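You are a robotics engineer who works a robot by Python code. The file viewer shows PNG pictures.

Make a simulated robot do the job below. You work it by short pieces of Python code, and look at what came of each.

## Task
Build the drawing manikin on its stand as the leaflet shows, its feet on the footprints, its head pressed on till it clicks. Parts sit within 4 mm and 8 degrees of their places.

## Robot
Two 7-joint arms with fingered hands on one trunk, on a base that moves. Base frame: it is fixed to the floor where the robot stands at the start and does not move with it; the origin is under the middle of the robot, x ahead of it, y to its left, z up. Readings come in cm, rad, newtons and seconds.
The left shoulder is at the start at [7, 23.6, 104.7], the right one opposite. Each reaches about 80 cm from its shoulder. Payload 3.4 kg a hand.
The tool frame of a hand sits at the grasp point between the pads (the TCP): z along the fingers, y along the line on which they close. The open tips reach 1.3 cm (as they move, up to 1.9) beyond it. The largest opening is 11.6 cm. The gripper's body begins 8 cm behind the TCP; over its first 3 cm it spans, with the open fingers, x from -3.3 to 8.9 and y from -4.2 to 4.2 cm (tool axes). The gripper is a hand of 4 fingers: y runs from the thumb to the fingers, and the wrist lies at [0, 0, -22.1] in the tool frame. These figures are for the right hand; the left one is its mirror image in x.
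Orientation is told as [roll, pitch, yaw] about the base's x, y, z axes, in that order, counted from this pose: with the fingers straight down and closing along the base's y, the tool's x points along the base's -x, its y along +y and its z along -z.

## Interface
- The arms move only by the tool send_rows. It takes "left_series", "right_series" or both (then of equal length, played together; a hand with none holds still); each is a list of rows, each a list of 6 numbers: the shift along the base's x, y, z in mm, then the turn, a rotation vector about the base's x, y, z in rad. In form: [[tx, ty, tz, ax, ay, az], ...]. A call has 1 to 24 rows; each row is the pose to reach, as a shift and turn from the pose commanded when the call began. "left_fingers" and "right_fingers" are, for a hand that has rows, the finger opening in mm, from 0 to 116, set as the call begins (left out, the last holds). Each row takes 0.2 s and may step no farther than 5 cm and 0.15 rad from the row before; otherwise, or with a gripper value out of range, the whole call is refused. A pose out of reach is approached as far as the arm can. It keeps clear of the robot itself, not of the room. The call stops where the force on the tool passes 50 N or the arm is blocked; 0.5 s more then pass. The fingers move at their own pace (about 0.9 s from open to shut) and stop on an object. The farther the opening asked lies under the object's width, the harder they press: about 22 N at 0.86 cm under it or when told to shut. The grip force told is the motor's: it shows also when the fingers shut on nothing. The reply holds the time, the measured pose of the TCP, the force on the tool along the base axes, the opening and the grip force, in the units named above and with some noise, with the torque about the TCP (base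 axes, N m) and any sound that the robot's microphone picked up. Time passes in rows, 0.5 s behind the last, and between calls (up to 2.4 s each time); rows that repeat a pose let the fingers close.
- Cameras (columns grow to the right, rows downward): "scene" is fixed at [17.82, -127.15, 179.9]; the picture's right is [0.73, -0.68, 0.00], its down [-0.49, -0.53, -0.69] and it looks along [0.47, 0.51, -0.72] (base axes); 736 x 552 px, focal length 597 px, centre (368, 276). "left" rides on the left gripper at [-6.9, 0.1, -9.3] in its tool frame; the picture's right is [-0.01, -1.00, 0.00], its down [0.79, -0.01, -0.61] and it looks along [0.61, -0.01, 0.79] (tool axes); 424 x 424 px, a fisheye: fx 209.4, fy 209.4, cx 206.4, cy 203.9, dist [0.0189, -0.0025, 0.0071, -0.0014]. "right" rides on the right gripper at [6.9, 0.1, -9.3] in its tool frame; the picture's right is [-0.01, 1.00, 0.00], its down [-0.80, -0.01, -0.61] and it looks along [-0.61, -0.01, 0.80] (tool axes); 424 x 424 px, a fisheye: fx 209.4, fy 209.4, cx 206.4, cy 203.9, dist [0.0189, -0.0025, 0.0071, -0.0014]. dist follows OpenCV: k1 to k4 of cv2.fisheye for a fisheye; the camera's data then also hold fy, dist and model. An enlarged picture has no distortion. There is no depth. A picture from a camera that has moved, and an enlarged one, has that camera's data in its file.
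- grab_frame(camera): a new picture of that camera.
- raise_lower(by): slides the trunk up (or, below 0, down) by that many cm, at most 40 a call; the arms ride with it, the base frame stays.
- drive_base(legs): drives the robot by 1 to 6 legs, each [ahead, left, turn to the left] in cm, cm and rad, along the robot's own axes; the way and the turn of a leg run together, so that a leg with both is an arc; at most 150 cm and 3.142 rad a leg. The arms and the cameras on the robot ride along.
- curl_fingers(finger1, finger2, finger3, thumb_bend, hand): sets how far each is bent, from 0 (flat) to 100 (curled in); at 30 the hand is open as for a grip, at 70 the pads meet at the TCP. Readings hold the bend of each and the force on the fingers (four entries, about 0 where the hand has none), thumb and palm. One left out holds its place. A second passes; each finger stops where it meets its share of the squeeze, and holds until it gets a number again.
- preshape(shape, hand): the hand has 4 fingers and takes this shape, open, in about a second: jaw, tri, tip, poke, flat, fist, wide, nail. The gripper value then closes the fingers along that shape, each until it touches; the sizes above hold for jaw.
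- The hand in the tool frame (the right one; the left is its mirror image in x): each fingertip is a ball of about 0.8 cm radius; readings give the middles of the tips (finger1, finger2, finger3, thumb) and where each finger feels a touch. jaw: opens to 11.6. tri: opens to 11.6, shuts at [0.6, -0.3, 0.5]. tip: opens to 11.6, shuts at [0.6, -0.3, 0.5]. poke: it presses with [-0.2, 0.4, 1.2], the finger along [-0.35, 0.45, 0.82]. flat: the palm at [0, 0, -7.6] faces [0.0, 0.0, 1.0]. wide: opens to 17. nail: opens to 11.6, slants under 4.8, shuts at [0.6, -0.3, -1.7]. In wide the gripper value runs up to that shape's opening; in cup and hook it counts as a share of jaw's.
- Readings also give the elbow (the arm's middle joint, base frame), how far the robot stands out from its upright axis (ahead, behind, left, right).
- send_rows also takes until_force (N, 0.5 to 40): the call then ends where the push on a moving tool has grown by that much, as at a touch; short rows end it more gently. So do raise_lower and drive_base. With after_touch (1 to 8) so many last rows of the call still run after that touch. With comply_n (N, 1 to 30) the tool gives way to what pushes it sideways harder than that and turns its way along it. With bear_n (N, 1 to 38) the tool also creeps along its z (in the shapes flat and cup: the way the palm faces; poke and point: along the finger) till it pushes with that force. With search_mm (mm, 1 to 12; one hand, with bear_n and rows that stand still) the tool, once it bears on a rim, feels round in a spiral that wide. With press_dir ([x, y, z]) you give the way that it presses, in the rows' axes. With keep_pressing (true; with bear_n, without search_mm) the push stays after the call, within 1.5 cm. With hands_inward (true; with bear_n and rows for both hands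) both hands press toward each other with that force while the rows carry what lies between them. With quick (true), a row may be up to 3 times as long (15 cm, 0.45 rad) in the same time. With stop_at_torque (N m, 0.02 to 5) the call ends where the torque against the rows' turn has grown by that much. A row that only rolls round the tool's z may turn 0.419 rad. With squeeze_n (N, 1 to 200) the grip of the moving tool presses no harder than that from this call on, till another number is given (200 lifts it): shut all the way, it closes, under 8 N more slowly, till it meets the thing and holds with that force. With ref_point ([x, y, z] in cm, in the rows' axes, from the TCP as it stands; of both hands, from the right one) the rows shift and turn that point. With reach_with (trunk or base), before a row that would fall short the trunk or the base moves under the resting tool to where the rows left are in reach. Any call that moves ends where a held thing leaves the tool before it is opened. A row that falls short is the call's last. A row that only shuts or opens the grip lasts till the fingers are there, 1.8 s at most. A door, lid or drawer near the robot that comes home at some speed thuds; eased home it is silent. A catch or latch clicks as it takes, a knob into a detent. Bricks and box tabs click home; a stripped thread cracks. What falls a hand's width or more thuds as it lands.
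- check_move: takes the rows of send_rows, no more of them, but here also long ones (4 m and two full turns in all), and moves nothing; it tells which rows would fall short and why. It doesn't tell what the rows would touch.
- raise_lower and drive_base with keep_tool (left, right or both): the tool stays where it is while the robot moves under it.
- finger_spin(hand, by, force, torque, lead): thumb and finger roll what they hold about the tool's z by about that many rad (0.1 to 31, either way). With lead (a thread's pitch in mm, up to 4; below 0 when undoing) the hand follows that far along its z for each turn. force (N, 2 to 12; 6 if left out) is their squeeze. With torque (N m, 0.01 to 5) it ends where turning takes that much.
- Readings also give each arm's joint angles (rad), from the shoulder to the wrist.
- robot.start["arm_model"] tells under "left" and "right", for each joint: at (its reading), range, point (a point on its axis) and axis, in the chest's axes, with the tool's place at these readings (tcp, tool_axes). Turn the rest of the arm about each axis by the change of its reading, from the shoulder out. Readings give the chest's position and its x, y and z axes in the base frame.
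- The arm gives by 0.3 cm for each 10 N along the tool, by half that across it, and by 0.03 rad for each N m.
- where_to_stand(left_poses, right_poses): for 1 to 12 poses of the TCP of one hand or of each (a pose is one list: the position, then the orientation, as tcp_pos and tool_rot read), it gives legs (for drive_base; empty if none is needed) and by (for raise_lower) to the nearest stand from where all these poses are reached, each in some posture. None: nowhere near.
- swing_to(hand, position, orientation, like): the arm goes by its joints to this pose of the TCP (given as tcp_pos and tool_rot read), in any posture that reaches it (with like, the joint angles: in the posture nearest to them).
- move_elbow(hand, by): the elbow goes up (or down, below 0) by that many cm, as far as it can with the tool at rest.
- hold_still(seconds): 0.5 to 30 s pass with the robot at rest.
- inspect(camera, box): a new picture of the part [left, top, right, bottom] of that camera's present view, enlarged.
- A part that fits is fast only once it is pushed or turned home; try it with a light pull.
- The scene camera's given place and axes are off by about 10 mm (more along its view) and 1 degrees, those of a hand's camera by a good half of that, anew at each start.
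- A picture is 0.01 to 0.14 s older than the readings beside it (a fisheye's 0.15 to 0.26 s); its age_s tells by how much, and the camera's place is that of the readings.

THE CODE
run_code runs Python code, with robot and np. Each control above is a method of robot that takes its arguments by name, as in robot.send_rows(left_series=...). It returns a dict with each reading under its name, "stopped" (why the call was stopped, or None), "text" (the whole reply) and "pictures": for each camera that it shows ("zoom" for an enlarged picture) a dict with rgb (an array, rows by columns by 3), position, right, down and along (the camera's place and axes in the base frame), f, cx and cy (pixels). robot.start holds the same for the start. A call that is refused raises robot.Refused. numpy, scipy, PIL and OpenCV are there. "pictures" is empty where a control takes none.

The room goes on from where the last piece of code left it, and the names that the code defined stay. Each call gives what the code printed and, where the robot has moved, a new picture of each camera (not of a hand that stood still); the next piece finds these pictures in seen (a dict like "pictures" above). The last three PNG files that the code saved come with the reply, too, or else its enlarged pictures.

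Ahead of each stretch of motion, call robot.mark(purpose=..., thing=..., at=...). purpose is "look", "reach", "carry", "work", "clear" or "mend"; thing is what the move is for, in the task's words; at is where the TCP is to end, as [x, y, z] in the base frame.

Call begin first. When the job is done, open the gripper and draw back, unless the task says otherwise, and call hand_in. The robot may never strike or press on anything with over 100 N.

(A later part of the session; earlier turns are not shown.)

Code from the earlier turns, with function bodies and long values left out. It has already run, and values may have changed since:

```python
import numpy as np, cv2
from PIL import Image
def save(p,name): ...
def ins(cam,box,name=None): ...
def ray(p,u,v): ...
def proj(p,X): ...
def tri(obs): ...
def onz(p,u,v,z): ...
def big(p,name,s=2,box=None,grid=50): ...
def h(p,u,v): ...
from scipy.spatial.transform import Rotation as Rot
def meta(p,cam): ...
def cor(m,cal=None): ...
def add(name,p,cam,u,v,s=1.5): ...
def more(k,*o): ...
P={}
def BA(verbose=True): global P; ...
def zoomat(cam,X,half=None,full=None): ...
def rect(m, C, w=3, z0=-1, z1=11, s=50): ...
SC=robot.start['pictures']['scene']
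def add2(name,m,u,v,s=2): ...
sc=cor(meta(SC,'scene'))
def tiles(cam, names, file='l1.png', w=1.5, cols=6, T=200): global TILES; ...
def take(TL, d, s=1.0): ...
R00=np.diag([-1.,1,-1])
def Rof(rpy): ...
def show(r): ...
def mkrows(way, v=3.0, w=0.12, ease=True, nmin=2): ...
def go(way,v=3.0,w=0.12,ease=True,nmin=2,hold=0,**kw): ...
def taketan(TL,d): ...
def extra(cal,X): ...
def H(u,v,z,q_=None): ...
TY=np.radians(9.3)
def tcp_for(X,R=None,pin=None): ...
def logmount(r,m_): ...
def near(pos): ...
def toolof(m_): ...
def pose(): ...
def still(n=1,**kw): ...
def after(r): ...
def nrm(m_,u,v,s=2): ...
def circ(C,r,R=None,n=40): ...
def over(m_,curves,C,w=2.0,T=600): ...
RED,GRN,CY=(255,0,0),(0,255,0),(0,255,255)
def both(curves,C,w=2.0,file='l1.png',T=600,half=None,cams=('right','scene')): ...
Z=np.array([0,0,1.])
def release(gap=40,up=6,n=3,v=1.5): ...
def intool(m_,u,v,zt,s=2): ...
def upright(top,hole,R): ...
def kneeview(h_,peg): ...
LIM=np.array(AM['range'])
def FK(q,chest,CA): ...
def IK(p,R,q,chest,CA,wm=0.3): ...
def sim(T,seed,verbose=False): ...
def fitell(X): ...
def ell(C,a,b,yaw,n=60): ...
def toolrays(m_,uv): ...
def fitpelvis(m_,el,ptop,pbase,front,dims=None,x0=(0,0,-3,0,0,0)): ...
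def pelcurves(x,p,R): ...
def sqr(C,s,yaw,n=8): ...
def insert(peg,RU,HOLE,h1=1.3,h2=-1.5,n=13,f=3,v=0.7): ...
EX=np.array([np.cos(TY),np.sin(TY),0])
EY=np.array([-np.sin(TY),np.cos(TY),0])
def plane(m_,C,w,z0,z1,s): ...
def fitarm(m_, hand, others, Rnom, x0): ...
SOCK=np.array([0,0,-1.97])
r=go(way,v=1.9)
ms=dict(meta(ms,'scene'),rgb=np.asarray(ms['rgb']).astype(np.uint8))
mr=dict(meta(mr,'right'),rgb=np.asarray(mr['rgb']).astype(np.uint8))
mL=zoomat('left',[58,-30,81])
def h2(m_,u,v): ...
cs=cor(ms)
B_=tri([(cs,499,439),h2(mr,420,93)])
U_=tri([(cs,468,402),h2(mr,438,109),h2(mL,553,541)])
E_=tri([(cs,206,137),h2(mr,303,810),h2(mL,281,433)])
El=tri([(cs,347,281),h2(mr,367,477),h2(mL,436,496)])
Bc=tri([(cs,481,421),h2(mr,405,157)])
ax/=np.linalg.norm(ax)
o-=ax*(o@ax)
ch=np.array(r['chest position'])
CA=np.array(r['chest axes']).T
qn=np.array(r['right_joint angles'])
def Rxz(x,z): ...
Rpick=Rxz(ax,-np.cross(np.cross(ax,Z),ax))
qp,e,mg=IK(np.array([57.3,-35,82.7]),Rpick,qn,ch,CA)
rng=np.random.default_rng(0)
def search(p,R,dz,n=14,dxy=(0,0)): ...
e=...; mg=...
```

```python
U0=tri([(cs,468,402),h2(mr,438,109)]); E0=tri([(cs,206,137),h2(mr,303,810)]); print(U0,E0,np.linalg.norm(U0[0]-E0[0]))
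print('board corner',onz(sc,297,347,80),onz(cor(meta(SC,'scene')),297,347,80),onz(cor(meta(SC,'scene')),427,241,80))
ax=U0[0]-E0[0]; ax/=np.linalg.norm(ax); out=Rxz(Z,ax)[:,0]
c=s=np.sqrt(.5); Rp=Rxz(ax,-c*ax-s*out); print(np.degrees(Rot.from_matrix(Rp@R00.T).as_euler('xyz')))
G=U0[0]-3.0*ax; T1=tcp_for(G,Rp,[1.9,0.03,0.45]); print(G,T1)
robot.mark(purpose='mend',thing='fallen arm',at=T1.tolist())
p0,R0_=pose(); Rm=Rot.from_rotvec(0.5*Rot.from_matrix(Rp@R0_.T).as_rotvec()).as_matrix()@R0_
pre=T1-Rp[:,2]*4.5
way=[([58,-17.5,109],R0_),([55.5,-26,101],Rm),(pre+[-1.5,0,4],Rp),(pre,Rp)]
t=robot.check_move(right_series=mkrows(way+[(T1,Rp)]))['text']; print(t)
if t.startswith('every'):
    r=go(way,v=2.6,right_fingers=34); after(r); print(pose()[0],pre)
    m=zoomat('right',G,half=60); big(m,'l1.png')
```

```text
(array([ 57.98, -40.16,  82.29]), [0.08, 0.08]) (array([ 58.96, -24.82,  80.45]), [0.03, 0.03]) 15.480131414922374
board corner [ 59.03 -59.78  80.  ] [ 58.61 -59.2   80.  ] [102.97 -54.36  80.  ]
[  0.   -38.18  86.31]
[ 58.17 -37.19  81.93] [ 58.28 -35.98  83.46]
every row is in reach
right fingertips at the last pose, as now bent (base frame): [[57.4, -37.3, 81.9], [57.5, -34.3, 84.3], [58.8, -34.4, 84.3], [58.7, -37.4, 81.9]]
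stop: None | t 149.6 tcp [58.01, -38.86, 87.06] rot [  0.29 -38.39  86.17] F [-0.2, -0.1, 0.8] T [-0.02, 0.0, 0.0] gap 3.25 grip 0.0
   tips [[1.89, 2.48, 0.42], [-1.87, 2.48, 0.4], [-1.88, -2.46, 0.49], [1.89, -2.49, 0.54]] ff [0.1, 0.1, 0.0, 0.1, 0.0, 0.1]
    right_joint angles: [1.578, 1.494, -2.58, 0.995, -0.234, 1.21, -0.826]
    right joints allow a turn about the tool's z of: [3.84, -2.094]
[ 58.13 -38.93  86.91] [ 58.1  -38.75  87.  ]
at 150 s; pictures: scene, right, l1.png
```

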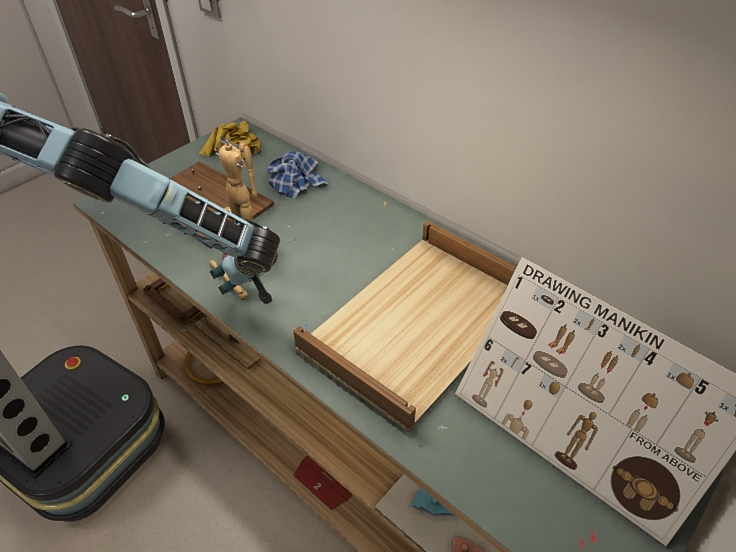

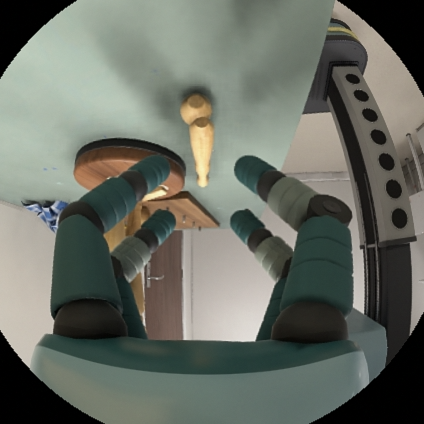

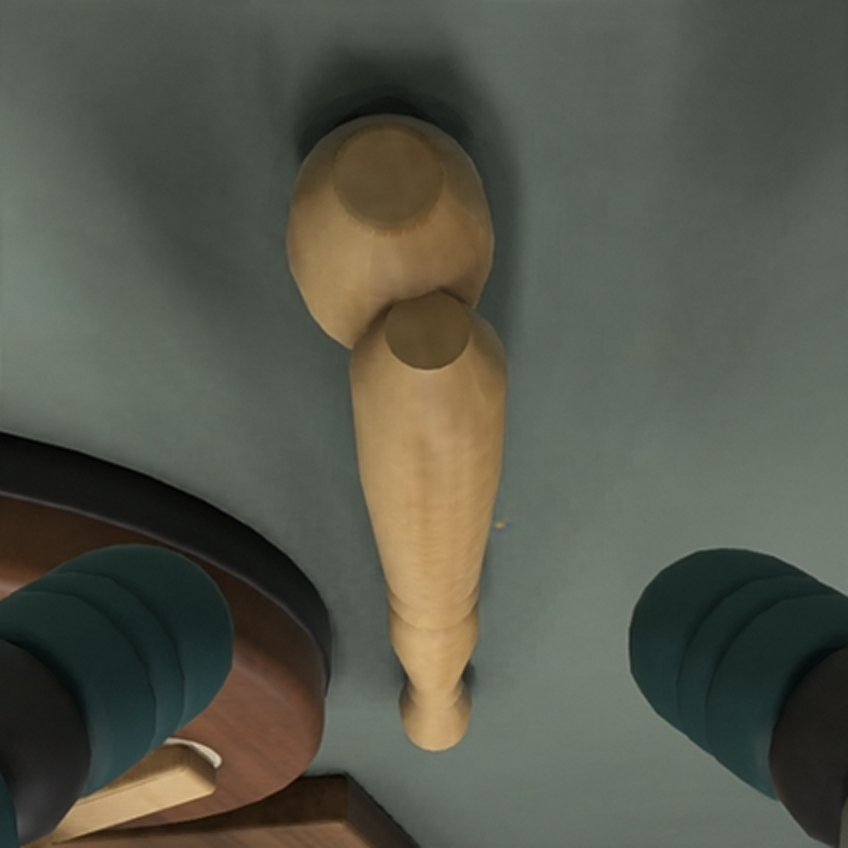

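```python
AE=np.array([0,1.5,-15.8]); AU=np.array([0,1.22,-0.42])
Rn=np.stack([np.cross(out,ax),out,ax],1)
CA_,RA_=fitarm(m,dict(B=(389,176),U=(428,330),ball=[(287,245),(494,240)],egg=[(400,712),(471,707)]),[(ms,np.zeros(3),499,439),(ms,AU,468,402),(ms,AE,205,135)],Rn,np.array([58.2,-40.8,81.1]))
p_,R_=toolof(m); Cw=p_+R_@CA_; Rw=R_@RA_; print(Cw,Rw)
def armcurves(Cw,Rw):
    cs_=[]
    for y,z,rad,col in ((0,0,.5,RED),(0,-.98,1.0,RED),(1.22,-.42,.37,GRN),(1.27,-2.2,.78,GRN),(1.3,-3.5,.77,CY),(1.37,-7.3,.63,GRN),(1.5,-14.4,.7,GRN)):
        cs_.append((circ(Cw+Rw@[0,y,z],rad,Rw,n=30),col))
    return cs_
Image.fromarray(np.hstack([over(m,armcurves(Cw,Rw),Cw+Rw@[0,1.3,-3.5],4.2),over(ms,armcurves(Cw,Rw),Cw+Rw@[0,1.3,-7],7)])).save('l1.png')
G=Cw+Rw@[0,1.3,-3.4]; ax,out=Rw[:,2],Rw[:,1]
Rp=Rxz(ax,-c*ax-s*out); T1=tcp_for(G,Rp,[1.88,0.05,0.42]); print(G,T1,np.degrees(Rot.from_matrix(Rp@R00.T).as_euler('xyz')))
print(robot.check_move(right_series=mkrows([(T1-2.2*Rp[:,2],Rp),(T1,Rp)],v=1,w=0.08))['text'])
```

```text
C [ 58.23 -40.92  81.24] rot [ -1.7  -16.33   1.44] offs [-0.09  0.07  0.05  0.    0.    0.  ] maxres 1.5 in tool [ 5.07 -0.26  3.22]
[ 58.23 -40.92  81.24] [[ 0.96 -0.27 -0.07]
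 [-0.04  0.14 -0.99]
 [ 0.28  0.95  0.13]]
[ 58.13 -37.37  82.04] [ 57.81 -36.12  83.47] [-20.3  -35.55 100.02]
every row is in reach
right fingertips at the last pose, as now bent (base frame): [[55.6, -37.3, 81.5], [55.1, -34.2, 83.6], [59.9, -34.4, 85.0], [60.4, -37.4, 82.8]]
at 150 s; pictures: scene, l1.png
```

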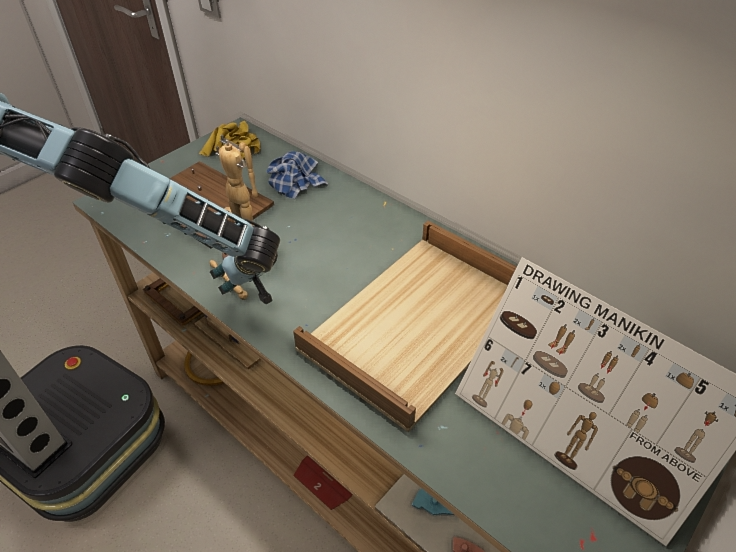

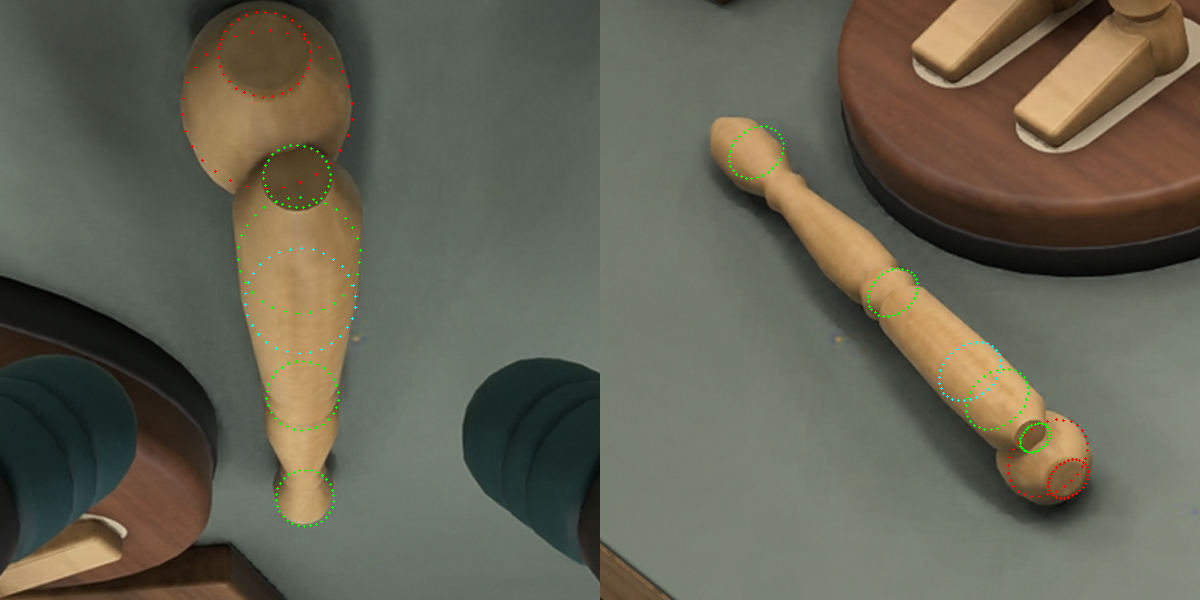

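```python
r=go([(T1-2.2*Rp[:,2],Rp),(T1,Rp)],v=0.9,w=0.07,until_force=4); after(r); print(pose()[0],T1)
m0=zoomat('right',G,half=60); big(m0,'l1.png')
```

```text
stop: None | t 152.1 tcp [57.61, -36.2, 83.56] rot [-20.34 -35.41  99.75] F [-0.2, -0.5, 0.7] T [0.0, 0.0, 0.01] gap 3.25 grip 0.1
   tips [[1.89, 2.48, 0.42], [-1.87, 2.48, 0.4], [-1.88, -2.46, 0.49], [1.89, -2.49, 0.54]] ff [0.0, 0.1, 0.0, 0.0, 0.0, 0.0]
    right_joint angles: [1.477, 1.607, -2.524, 1.241, -0.066, 0.881, -1.189]
    right joints allow a turn about the tool's z of: [4.189, -1.745]
[ 57.57 -36.25  83.67] [ 57.81 -36.12  83.47]
at 152 s; pictures: scene, right, l1.png
```

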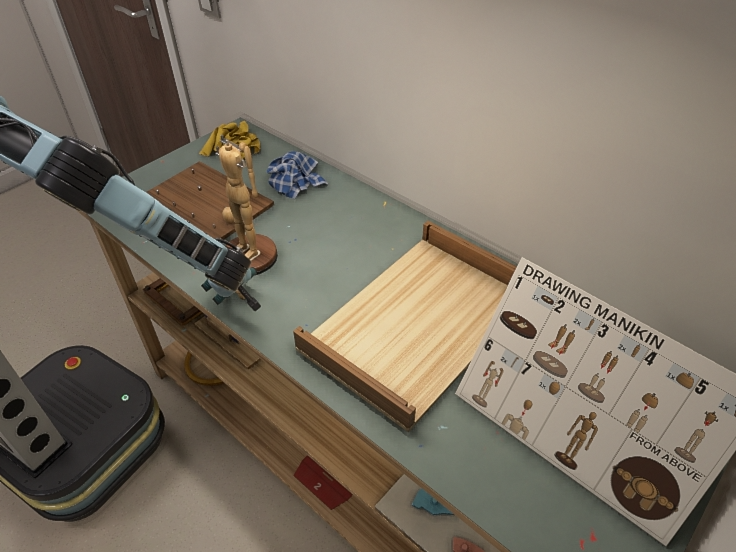

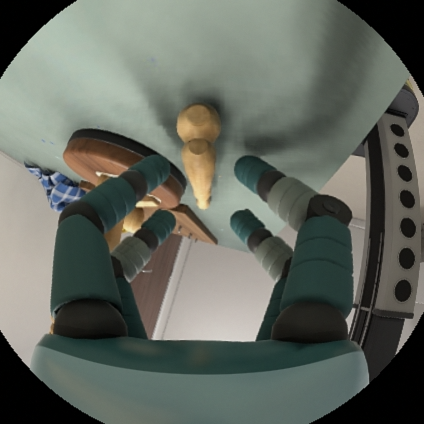

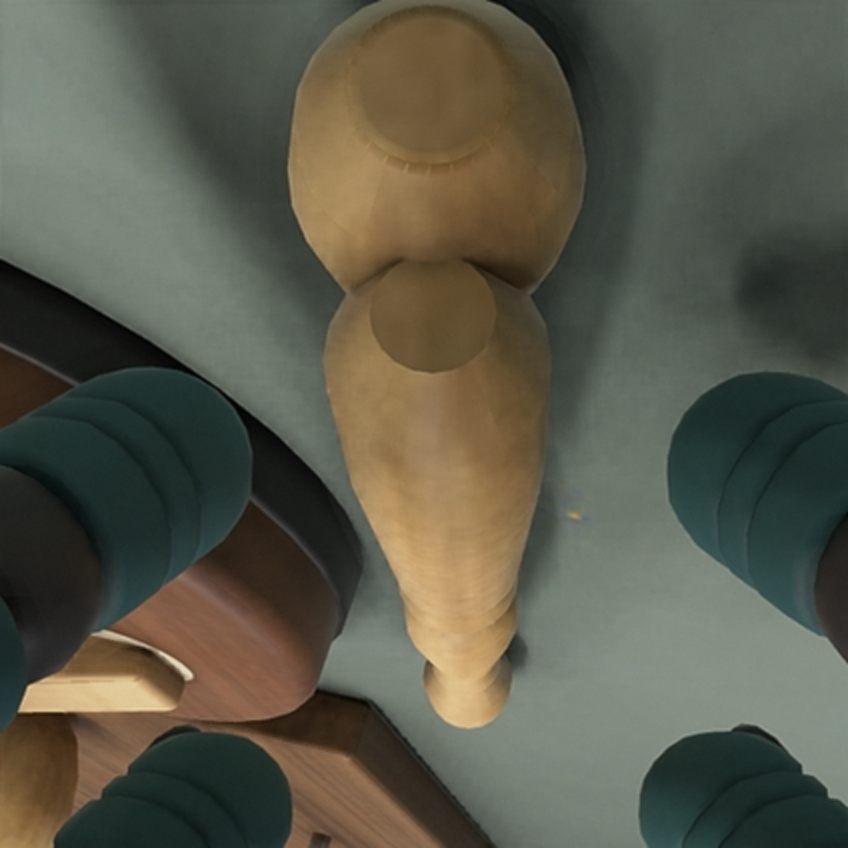

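```python
CA_,RA_=fitarm(m0,dict(B=(431,83),U=(433,315),ball=[(288,170),(586,168)],egg=[(424,683),(511,679)]),[(ms,np.zeros(3),499,439),(ms,AU,468,402),(ms,AE,205,135)],Rw,Cw)
pin=np.array([1.89,0.05,0.45]); e=RA_.T@(pin-CA_); print('pinch in arm frame',e,'(want x=0, y=1.3)'); print(RA_)
```

```text
C [ 58.05 -40.93  81.37] rot [0.02 0.1  0.1 ] offs [ 0.05 -0.02  0.03  0.    0.    0.  ] maxres 1.6 in tool [ 5.16  0.01 -0.91]
pinch in arm frame [-0.03  1.34 -3.28] (want x=0, y=1.3)
[[-0.   -0.71  0.71]
 [-1.   -0.   -0.01]
 [ 0.01 -0.71 -0.71]]
at 152 s; pictures: none, as the robot has not moved
```

```python
r=still(6,right_fingers=0,squeeze_n=6); after(r)
mref=zoomat('right',G,half=60); big(mref,'l1.png')
```

```text
stop: None | t 154.0 tcp [57.6, -36.19, 83.56] rot [-20.34 -35.41  99.87] F [-0.5, 0.6, 0.4] T [0.02, -0.02, 0.01] gap 0.59 grip 5.6
   tips [[1.88, 1.54, 0.51], [-1.95, 0.67, 0.39], [-1.78, -0.39, 0.37], [1.93, -1.25, 0.29]] ff [5.8, 0.1, 0.0, 0.0, 5.8, 0.1]
    right_mean force: [0.08, -0.03, -0.02]
    right_touch: [[1.89, 1.01, 0.49], -, -, [1.77, -0.61, 0.44]]
    right_joint angles: [1.477, 1.607, -2.524, 1.241, -0.066, 0.881, -1.189]
    right joints allow a turn about the tool's z of: [4.189, -1.745]
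at 154 s; pictures: scene, right, l1.png
```

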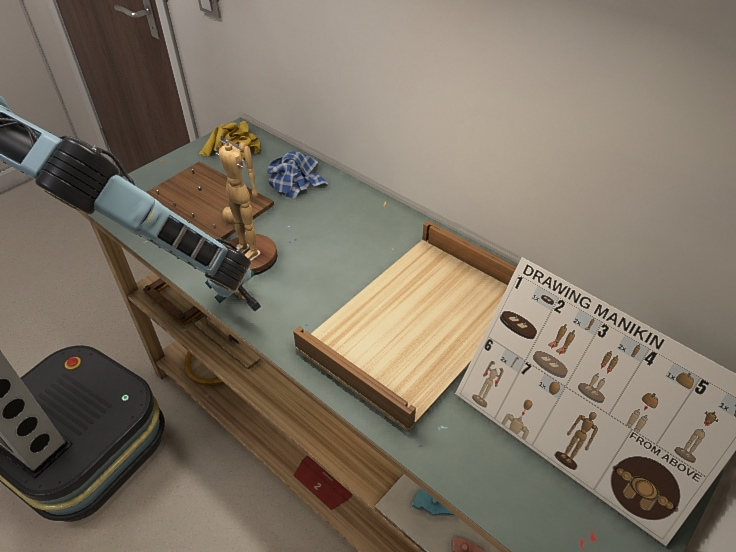

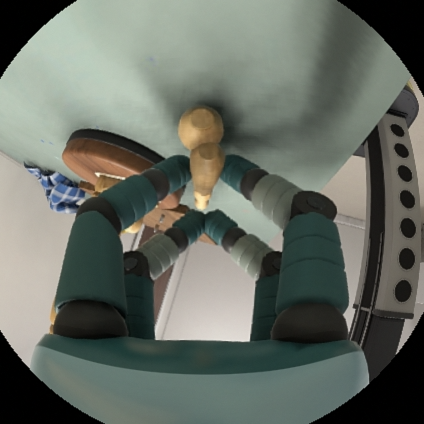

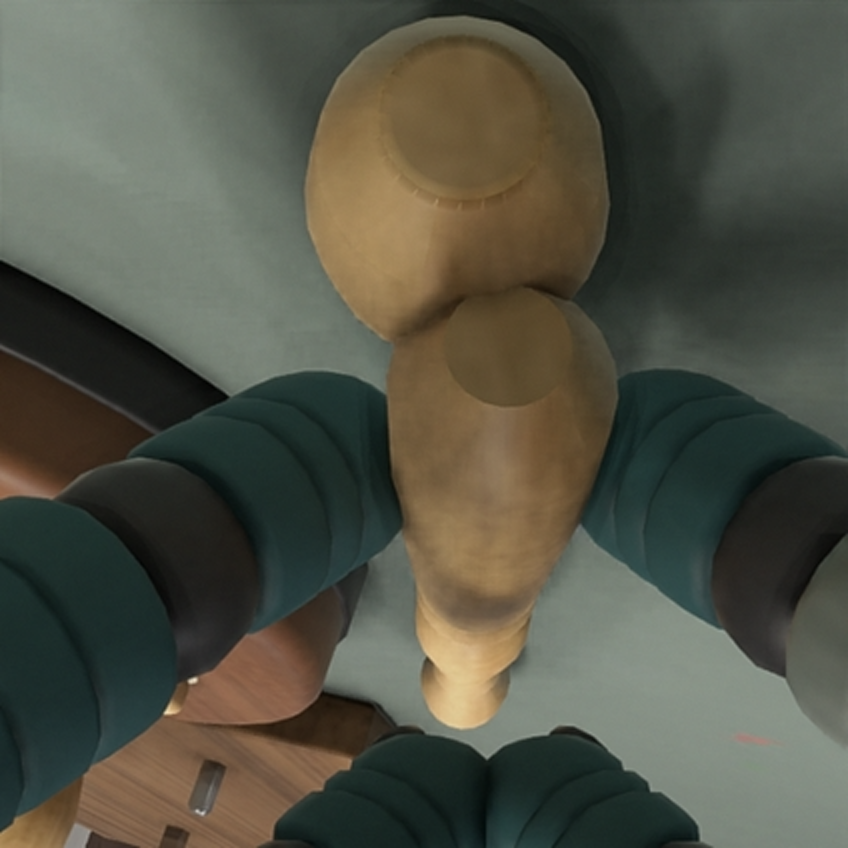

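```python
p_,R_=toolof(mref)
CA1,RA1=fitarm(mref,dict(B=(464,116),U=(509,346),ball=[(305,195),(609,195)],egg=[(421,683),(509,680),(466,730)]),[],p_[:0].tolist() or R_@RA_,p_+R_@CA_)
print('pinch in arm frame',RA1.T@(np.array([1.9,0.14,0.4])-CA1))
robot.mark(purpose='mend',thing='fallen arm',at=[66,-22,107])
r=go([(p_+[-0.3,0,2.2],R_)],v=0.5); after(r)
m=zoomat('right',G+2.2*Z,half=66); big(m,'l1.png')
```

```text
C [ 57.81 -41.    81.62] rot [ -1.75 -14.16  -1.12] offs [0. 0. 0. 0. 0. 0.] maxres 1.6 in tool [ 5.05  0.15 -1.21]
pinch in arm frame [ 0.15  1.15 -3.34]
stop: None | t 155.6 tcp [57.27, -36.1, 85.75] rot [-20.34 -35.41  99.75] F [1.2, -0.2, -0.2] T [0.01, -0.02, 0.0] gap 0.59 grip 5.9
   tips [[1.88, 1.54, 0.51], [-1.95, 0.67, 0.39], [-1.78, -0.39, 0.37], [1.93, -1.25, 0.29]] ff [5.7, 0.0, 0.1, 0.1, 5.6, 0.0]
    right_touch: [[1.88, 0.98, 0.48], -, -, [1.83, -0.62, 0.33]]
    right_joint angles: [1.361, 1.705, -2.295, 1.323, -0.236, 0.885, -1.072]
    right joints allow a turn about the tool's z of: [4.189, -1.92]
at 156 s; pictures: scene, right, l1.png
```

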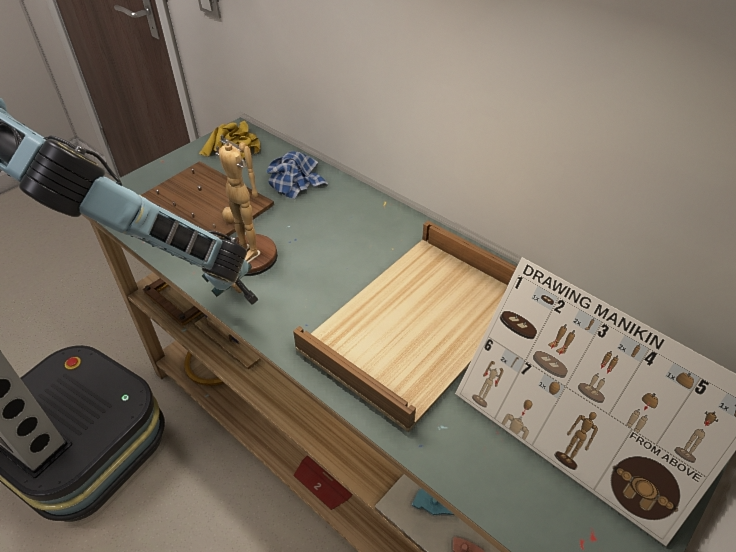

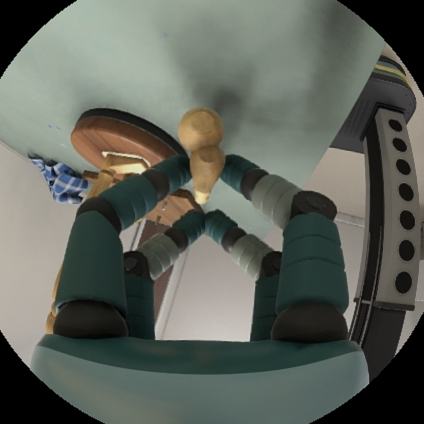

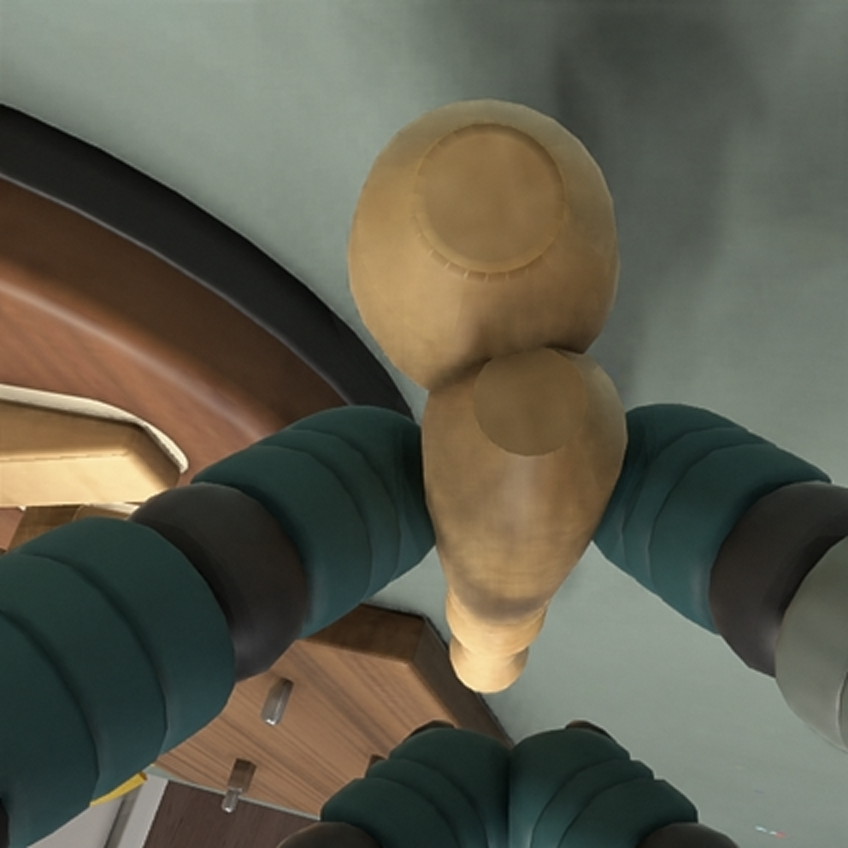

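```python
p_,R_=toolof(m)
CA_,RA_=fitarm(m,dict(B=(490,196),U=(529,402),ball=[(349,262),(620,262)],egg=[(450,655),(529,652),(490,693)]),[],R_@RA1,p_+R_@CA1)
print('pinch in arm frame',RA_.T@(np.array([1.9,0.14,0.4])-CA_), 'lean',np.degrees(np.arccos(-RA_[2,2])))
RA0=Rot.from_euler('z',np.radians(9.0)).as_matrix()
RU=RA0@RA_.T; HOLE=CA_+RA_@SOCK; print(HOLE,np.degrees(Rot.from_matrix(RU@R00.T).as_euler('xyz')))
def Rmix(Ra,Rb,s): return Rot.from_rotvec(s*Rot.from_matrix(Rb@Ra.T).as_rotvec()).as_matrix()@Ra
T2=tcp_for(P['sL']+3.5*EY+1.5*Z,RU,HOLE); T3=tcp_for(P['sL']-1.3*Z,RU,HOLE); print(T2,T3)
way=[(p_+[-0.8,1,5],Rmix(R_,RU,0.15)),([56,-29,99],Rmix(R_,RU,0.6)),([57.5,-21,105],Rmix(R_,RU,0.92)),(T2,RU)]
print(len(mkrows(way,v=2.2,w=0.1)),robot.check_move(right_series=mkrows(way+[(T3,RU)],v=2.5,w=0.12))['text'])
qn=np.array(r['right_joint angles'])
for T in (T2,T3): print(IK(T,RU,np.array([2.12,1.03,-2.34,1.99,-1.88,1.85,0.95]),ch,CA))
```

```text
C [ 57.45 -41.03  84.06] rot [-2.66  0.66 -0.93] offs [0. 0. 0. 0. 0. 0.] maxres 1.6 in tool [ 4.97  0.16 -1.35]
pinch in arm frame [ 0.15  1.16 -3.34] lean 41.17259614227218
[3.68 0.07 0.13] [ 3.28 41.06 87.86]
[ 65.97 -19.29 108.76] [ 66.53 -22.75 105.96]
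22 every row is in reach
right fingertips at the last pose, as now bent (base frame): [[64.9, -24.3, 106.7], [65.9, -21.4, 104.3], [67.0, -21.5, 104.2], [67.7, -24.4, 106.7]]
(array([ 2.14,  0.84, -2.35,  1.78, -1.55,  1.84,  1.08]), np.float64(0.00034106616319243955), np.float64(0.16431871800481845))
(array([ 2.06,  0.94, -2.33,  1.77, -1.68,  1.82,  1.03]), np.float64(0.00030427598842419856), np.float64(0.18475258120611637))
at 156 s; pictures: scene
```

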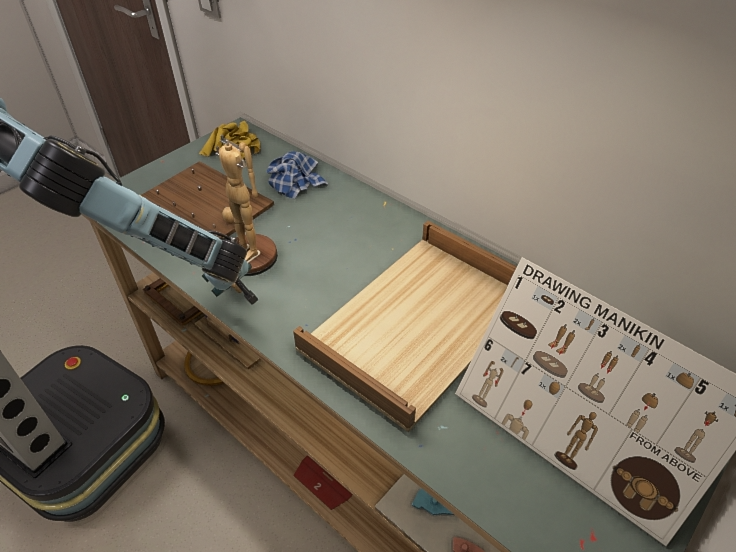

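```python
r=go(way,v=2.2,w=0.1); after(r)
p_,R_=pose(); h_=p_+R_@HOLE; print(p_,T2,'hole',h_)
m=zoomat('right',h_-1.2*EY-0.5*Z,half=70); big(m,'l1.png')
ms=zoomat('scene',h_-6*Z,half=70); save(ms,'l2.png')
mL=zoomat('left',h_-6*Z); big(mL,'l3.png')
```

```text
stop: None | t 160.8 tcp [65.96, -19.1, 108.68] rot [ 3.15 40.62 88.12] F [1.0, 0.0, -1.4] T [-0.01, 0.02, -0.02] gap 0.59 grip 6.1
   tips [[1.84, 1.46, 0.42], [-1.95, 0.67, 0.39], [-1.78, -0.39, 0.37], [1.93, -1.25, 0.29]] ff [5.4, 0.1, 0.1, 0.0, 5.3, 0.0]
    right_touch: [[1.84, 0.95, 0.56], -, -, [1.95, -0.58, 0.4]]
    right_joint angles: [1.93, 0.937, -2.056, 1.784, -1.691, 1.995, 1.068]
    right joints allow a turn about the tool's z of: [1.92, -4.014]
[ 66.07 -19.17 108.63] [ 65.97 -19.29 108.76] hole [ 65.9  -22.04 110.93]
at 161 s; pictures: scene, right, l1.png, l2.png, l3.png
```

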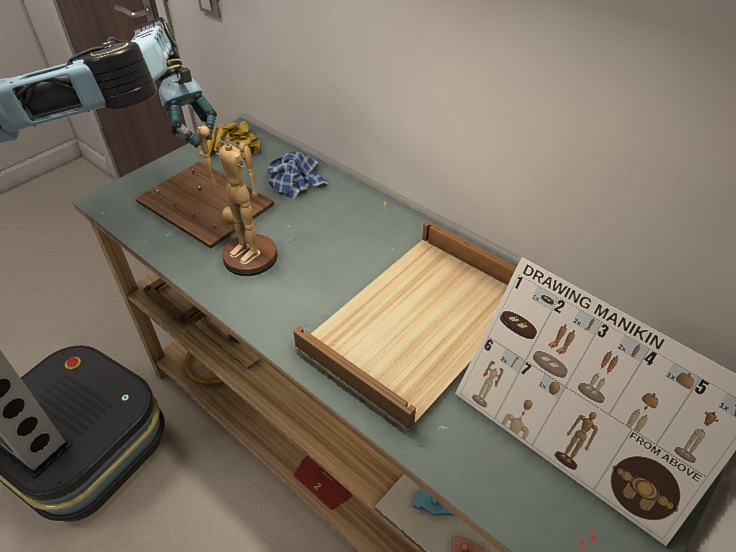

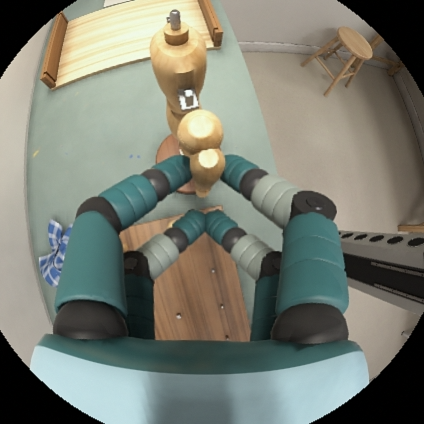

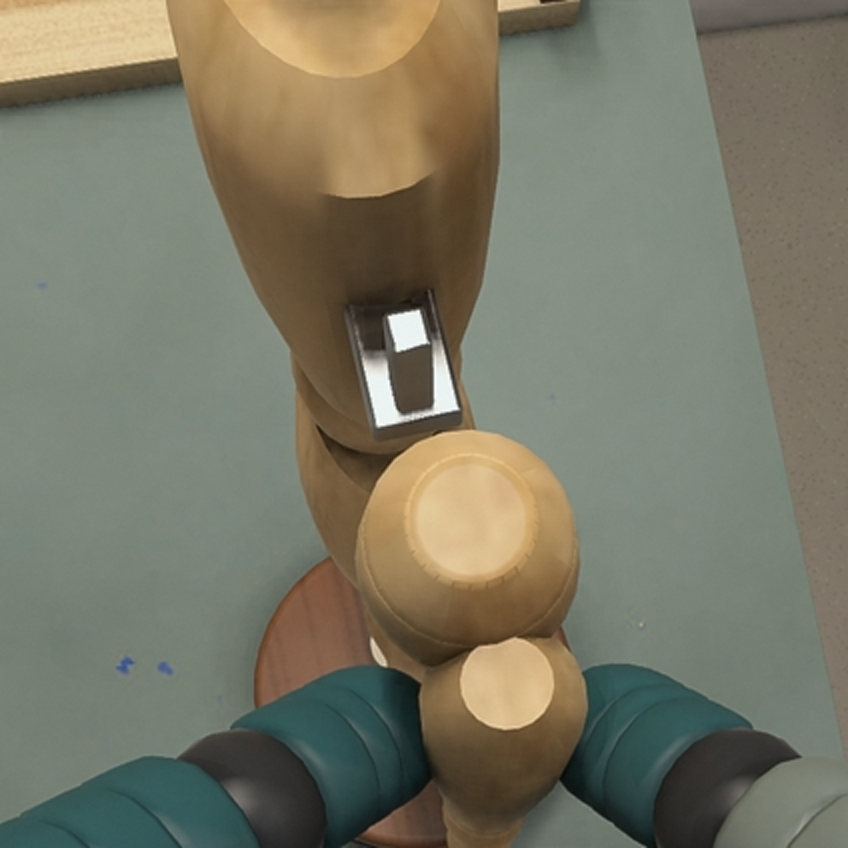

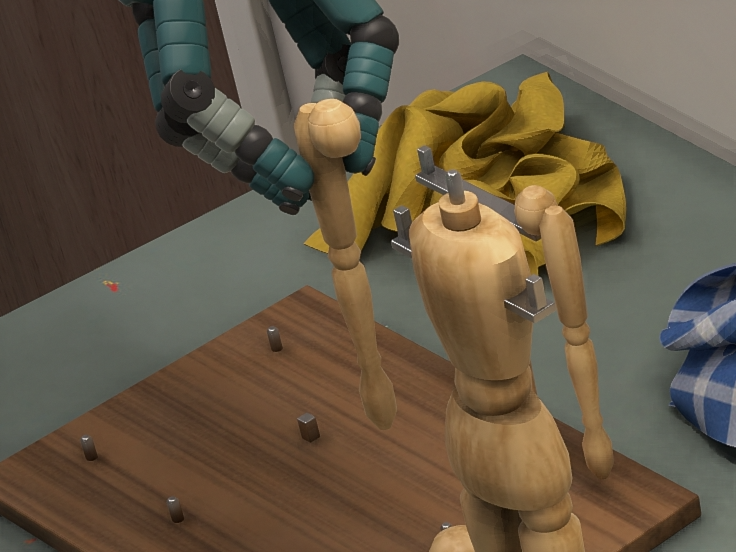

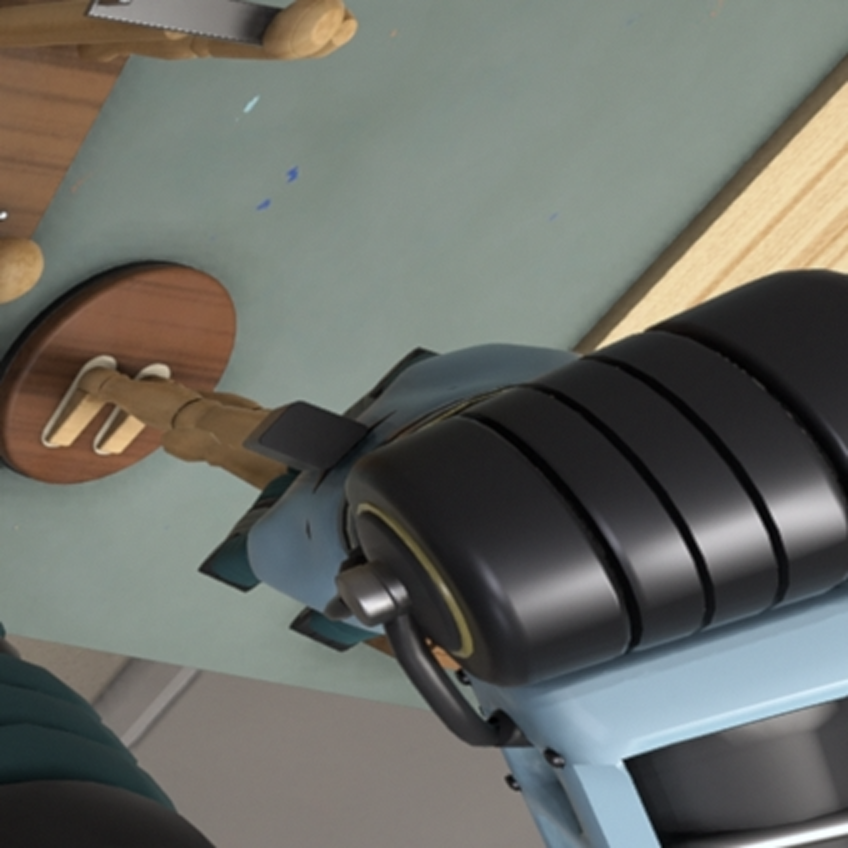

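```python
m2=zoomat('right',h_+1.3*EY-4*Z,half=50); big(m2,'l1.png')
p_,R_=toolof(m)
CA2,RA2=fitarm(m,dict(B=(472,518),U=(508,683),ball=[(356,555),(579,555)]),[(ms,np.zeros(3),332,106),(ms,AU,309,109),(ms,AE,384,427)],RA0,p_+R_@CA_)
Cw=p_+R_@CA2; Rw=R_@RA2
print('peg',H(407,330,109.6,cor(m)),onz(cor(ms),400,211,109.6),P['sL'])
Image.fromarray(np.hstack([over(m2,armcurves(Cw,Rw),Cw+Rw@[0,1.3,-3.5],3.2),over(ms,armcurves(Cw,Rw)+[(sqr(P['sL'],.23,TY),RED)],Cw+Rw@[0,1.3,-7],8)])).save('l2.png')
```

```text
C [ 65.95 -21.87 112.85] rot [-3.14  0.77  2.68] offs [ 0.03 -0.08 -0.08  0.    0.    0.  ] maxres 1.5 in tool [ 4.8   0.12 -1.43]
peg [ 66.36 -25.7  109.6 ] [ 66.25 -25.7  109.6 ] [ 66.34 -25.6  109.58]
at 161 s; pictures: l1.png, l2.png
```

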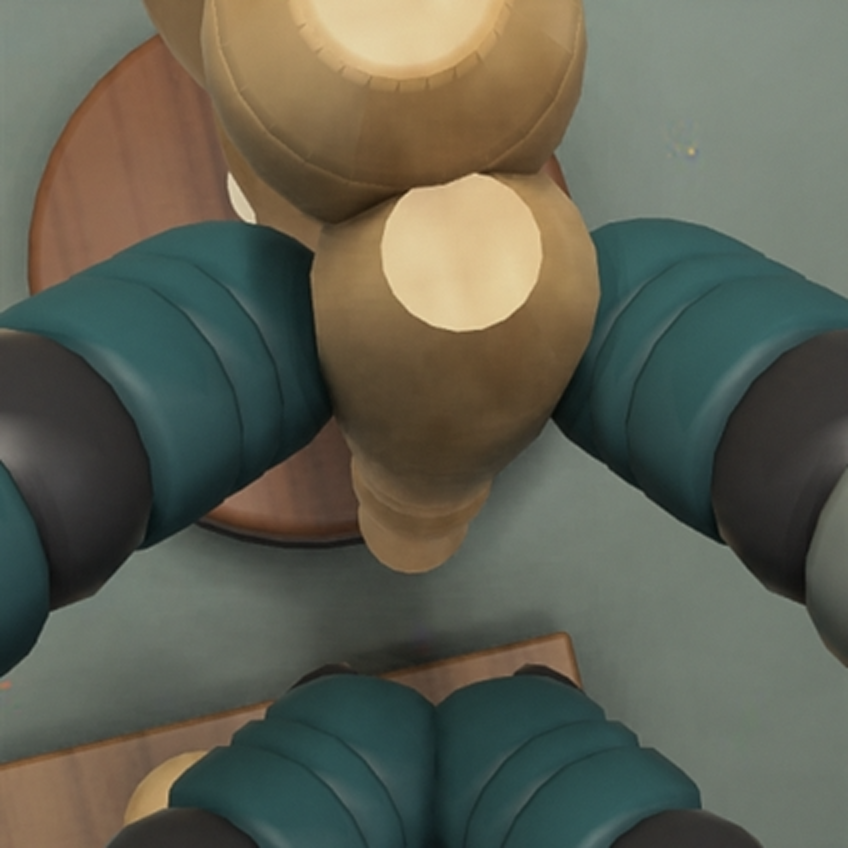

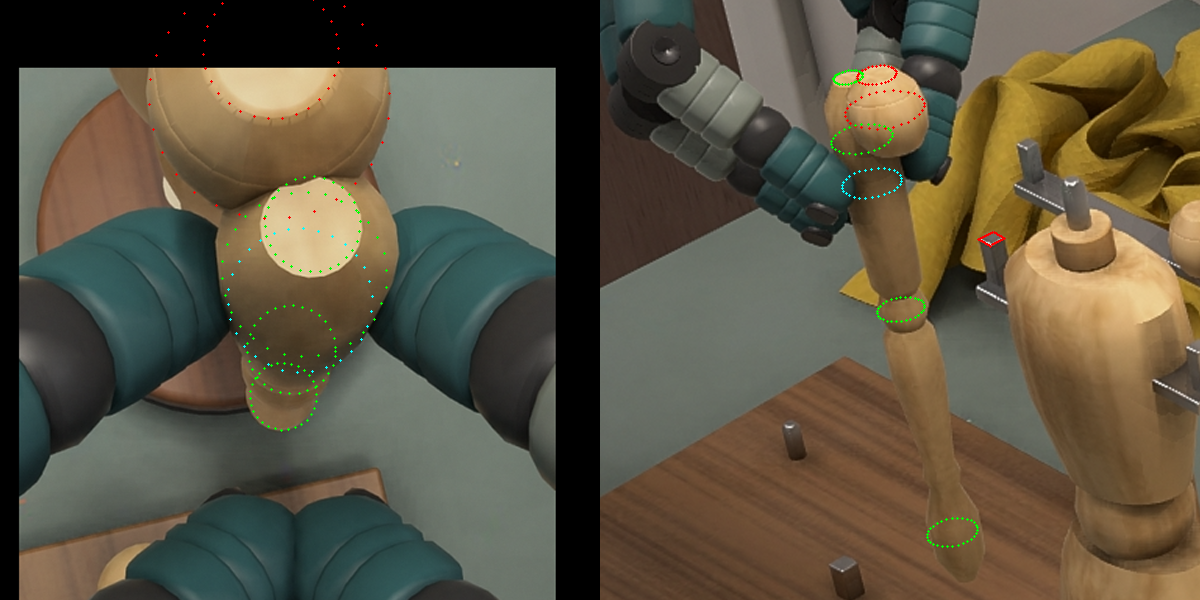

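```python
off=np.array([0.03,-0.08,-0.08]); qs_=cor(ms); qs_['position']=qs_['position']-off
peg,e=tri([h2(m,407,330),(qs_,400,211)]); print(peg,e)
CA_,RA_=CA2,RA2; RU=RA0@RA_.T; HOLE=CA_+RA_@SOCK
T3=tcp_for(peg+0.05*EY+0.55*Z,RU,HOLE)
r=go([(tcp_for(peg+1.2*EY+0.9*Z,RU,HOLE),RU),(T3,RU)],v=0.55,w=0.015,until_force=2.5); after(r)
p_,R_=pose(); h_=p_+R_@HOLE; print(p_,T3,'hole',h_)
Cw=p_+R_@CA_; Rw=R_@RA_
def bracket(peg,sgn=1):
    t=np.linspace(0,1,14); pl=np.array(peg)-1.27*Z
    e=[pl+EX*a*0.55+sgn*EY*(-1.5+1.9*t[:,None]) for a in (1,-1)]
    return [(np.concatenate(e),CY),(sqr(peg,.23,TY),CY)]
m=zoomat('right',h_-0.5*EY,half=70); ms=zoomat('scene',h_-3*Z)
Image.fromarray(np.hstack([over(m,armcurves(Cw,Rw)+bracket(peg),h_-0.8*EY,3.5),over(ms,armcurves(Cw,Rw)+bracket(peg),h_,3.2)])).save('l2.png'); big(m,'l1.png')
```

```text
[ 66.3  -25.62 109.68] [0.07, 0.07]
stop: None | t 163.0 tcp [66.6, -22.64, 108.15] rot [ 2.64 37.7  84.86] F [0.0, 0.4, -0.4] T [0.02, -0.02, 0.01] gap 0.59 grip 5.4
   tips [[1.84, 1.46, 0.42], [-1.95, 0.67, 0.39], [-1.78, -0.39, 0.37], [1.93, -1.25, 0.29]] ff [5.3, 0.1, 0.0, 0.0, 5.3, 0.0]
    right_touch: [[1.89, 1.02, 0.45], -, -, [1.96, -0.53, 0.46]]
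    right_joint angles: [1.986, 1.035, -2.128, 1.77, -1.71, 1.927, 1.009]
    right joints allow a turn about the tool's z of: [1.92, -4.014]
[ 66.67 -22.68 107.99] [ 66.59 -22.65 108.14] hole [ 66.36 -25.59 110.08]
at 163 s; pictures: scene, right, l2.png, l1.png
```

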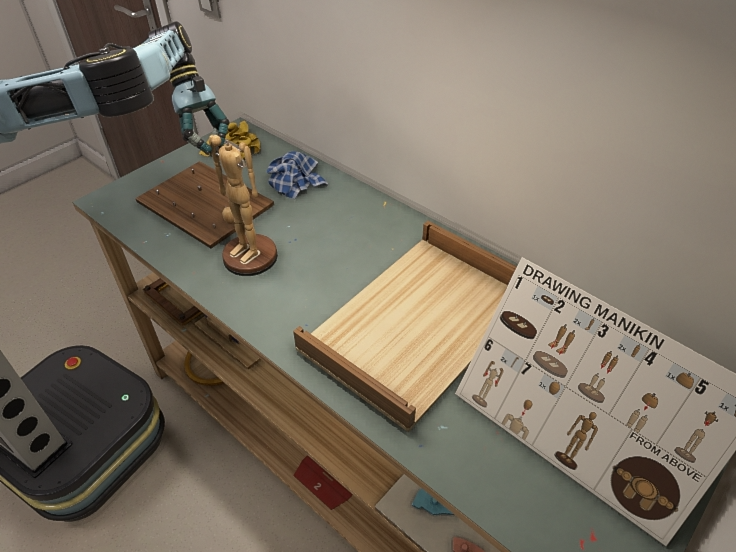

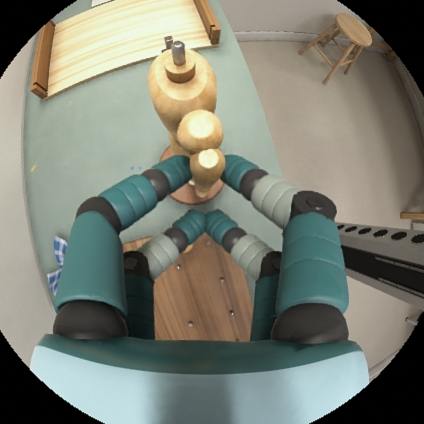

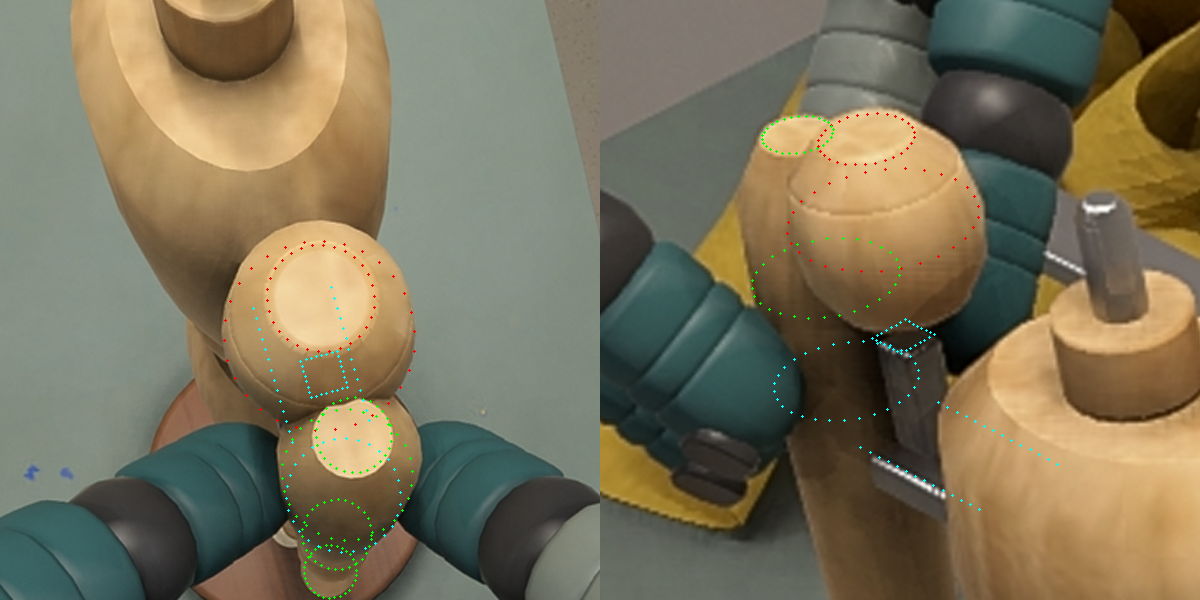

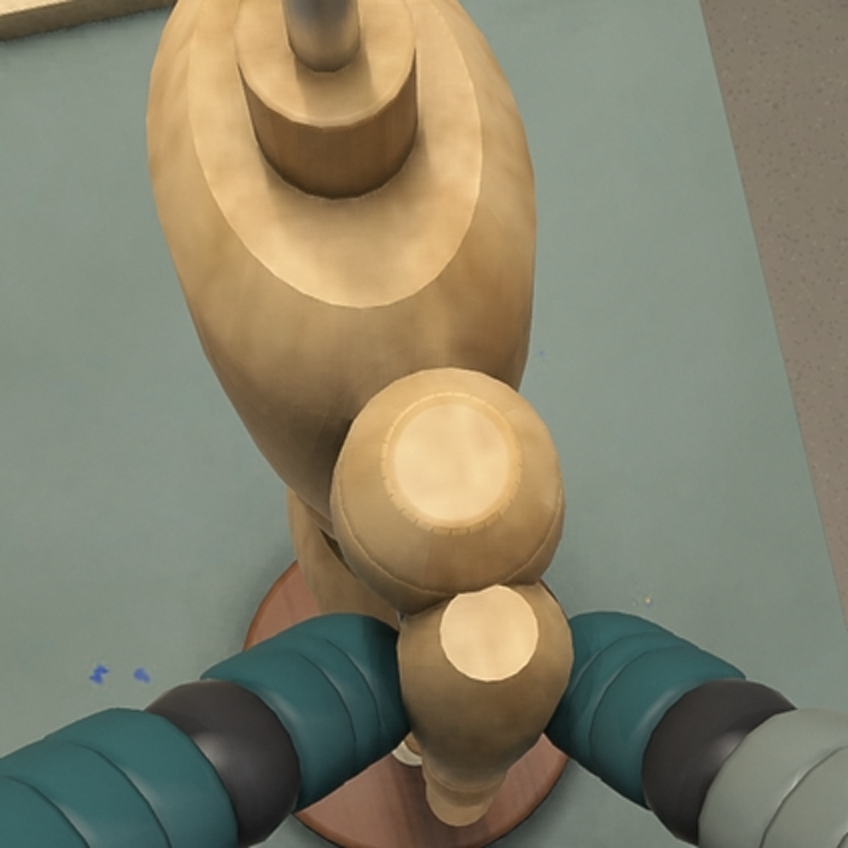

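```python
d=np.array([-0.05,-0.02,0])
r=go([(p_+d-0.2*Z,R_),(p_+d-1.95*Z,R_)],v=0.15,ease=False,until_force=2); after(r)
p_,R_=pose(); h_=p_+R_@HOLE; print(p_,'hole',h_)
Cw=p_+R_@CA_; Rw=R_@RA_
m=zoomat('right',h_-0.5*EY,half=70); ms=zoomat('scene',h_-3*Z)
Image.fromarray(np.hstack([over(m,armcurves(Cw,Rw),h_-0.8*EY,3.5),over(ms,armcurves(Cw,Rw)+bracket(peg),h_,3.2)])).save('l2.png')
```

```text
stop: stopped in row 9 (right hand): the force on the tool changed by as much as was asked; the commanded pose now lies on the row's line, as far along as the tool got | t 165.3 tcp [66.54, -22.75, 107.31] rot [ 2.64 37.7  84.97] F [0.3, -0.6, -0.4] T [0.01, 0.02, -0.02] gap 0.6 grip 6.3
   tips [[1.84, 1.46, 0.42], [-1.95, 0.67, 0.39], [-1.78, -0.39, 0.37], [1.94, -1.1, 0.41]] ff [5.7, 0.0, 0.0, 0.0, 5.8, 0.1]
    right_touch: [[1.96, 0.96, 0.45], -, -, [1.9, -0.59, 0.42]]
    right_joint angles: [1.969, 1.037, -2.131, 1.772, -1.721, 1.911, 1.018]
    right joints allow a turn about the tool's z of: [1.92, -4.014]
    stopped in row 9 (right hand): the force on the tool changed by as much as was asked; the commanded pose now lies on the row's line, as far along as the tool got
[ 66.62 -22.68 107.2 ] hole [ 66.31 -25.6  109.3 ]
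at 165 s; pictures: scene, right, l2.png
```

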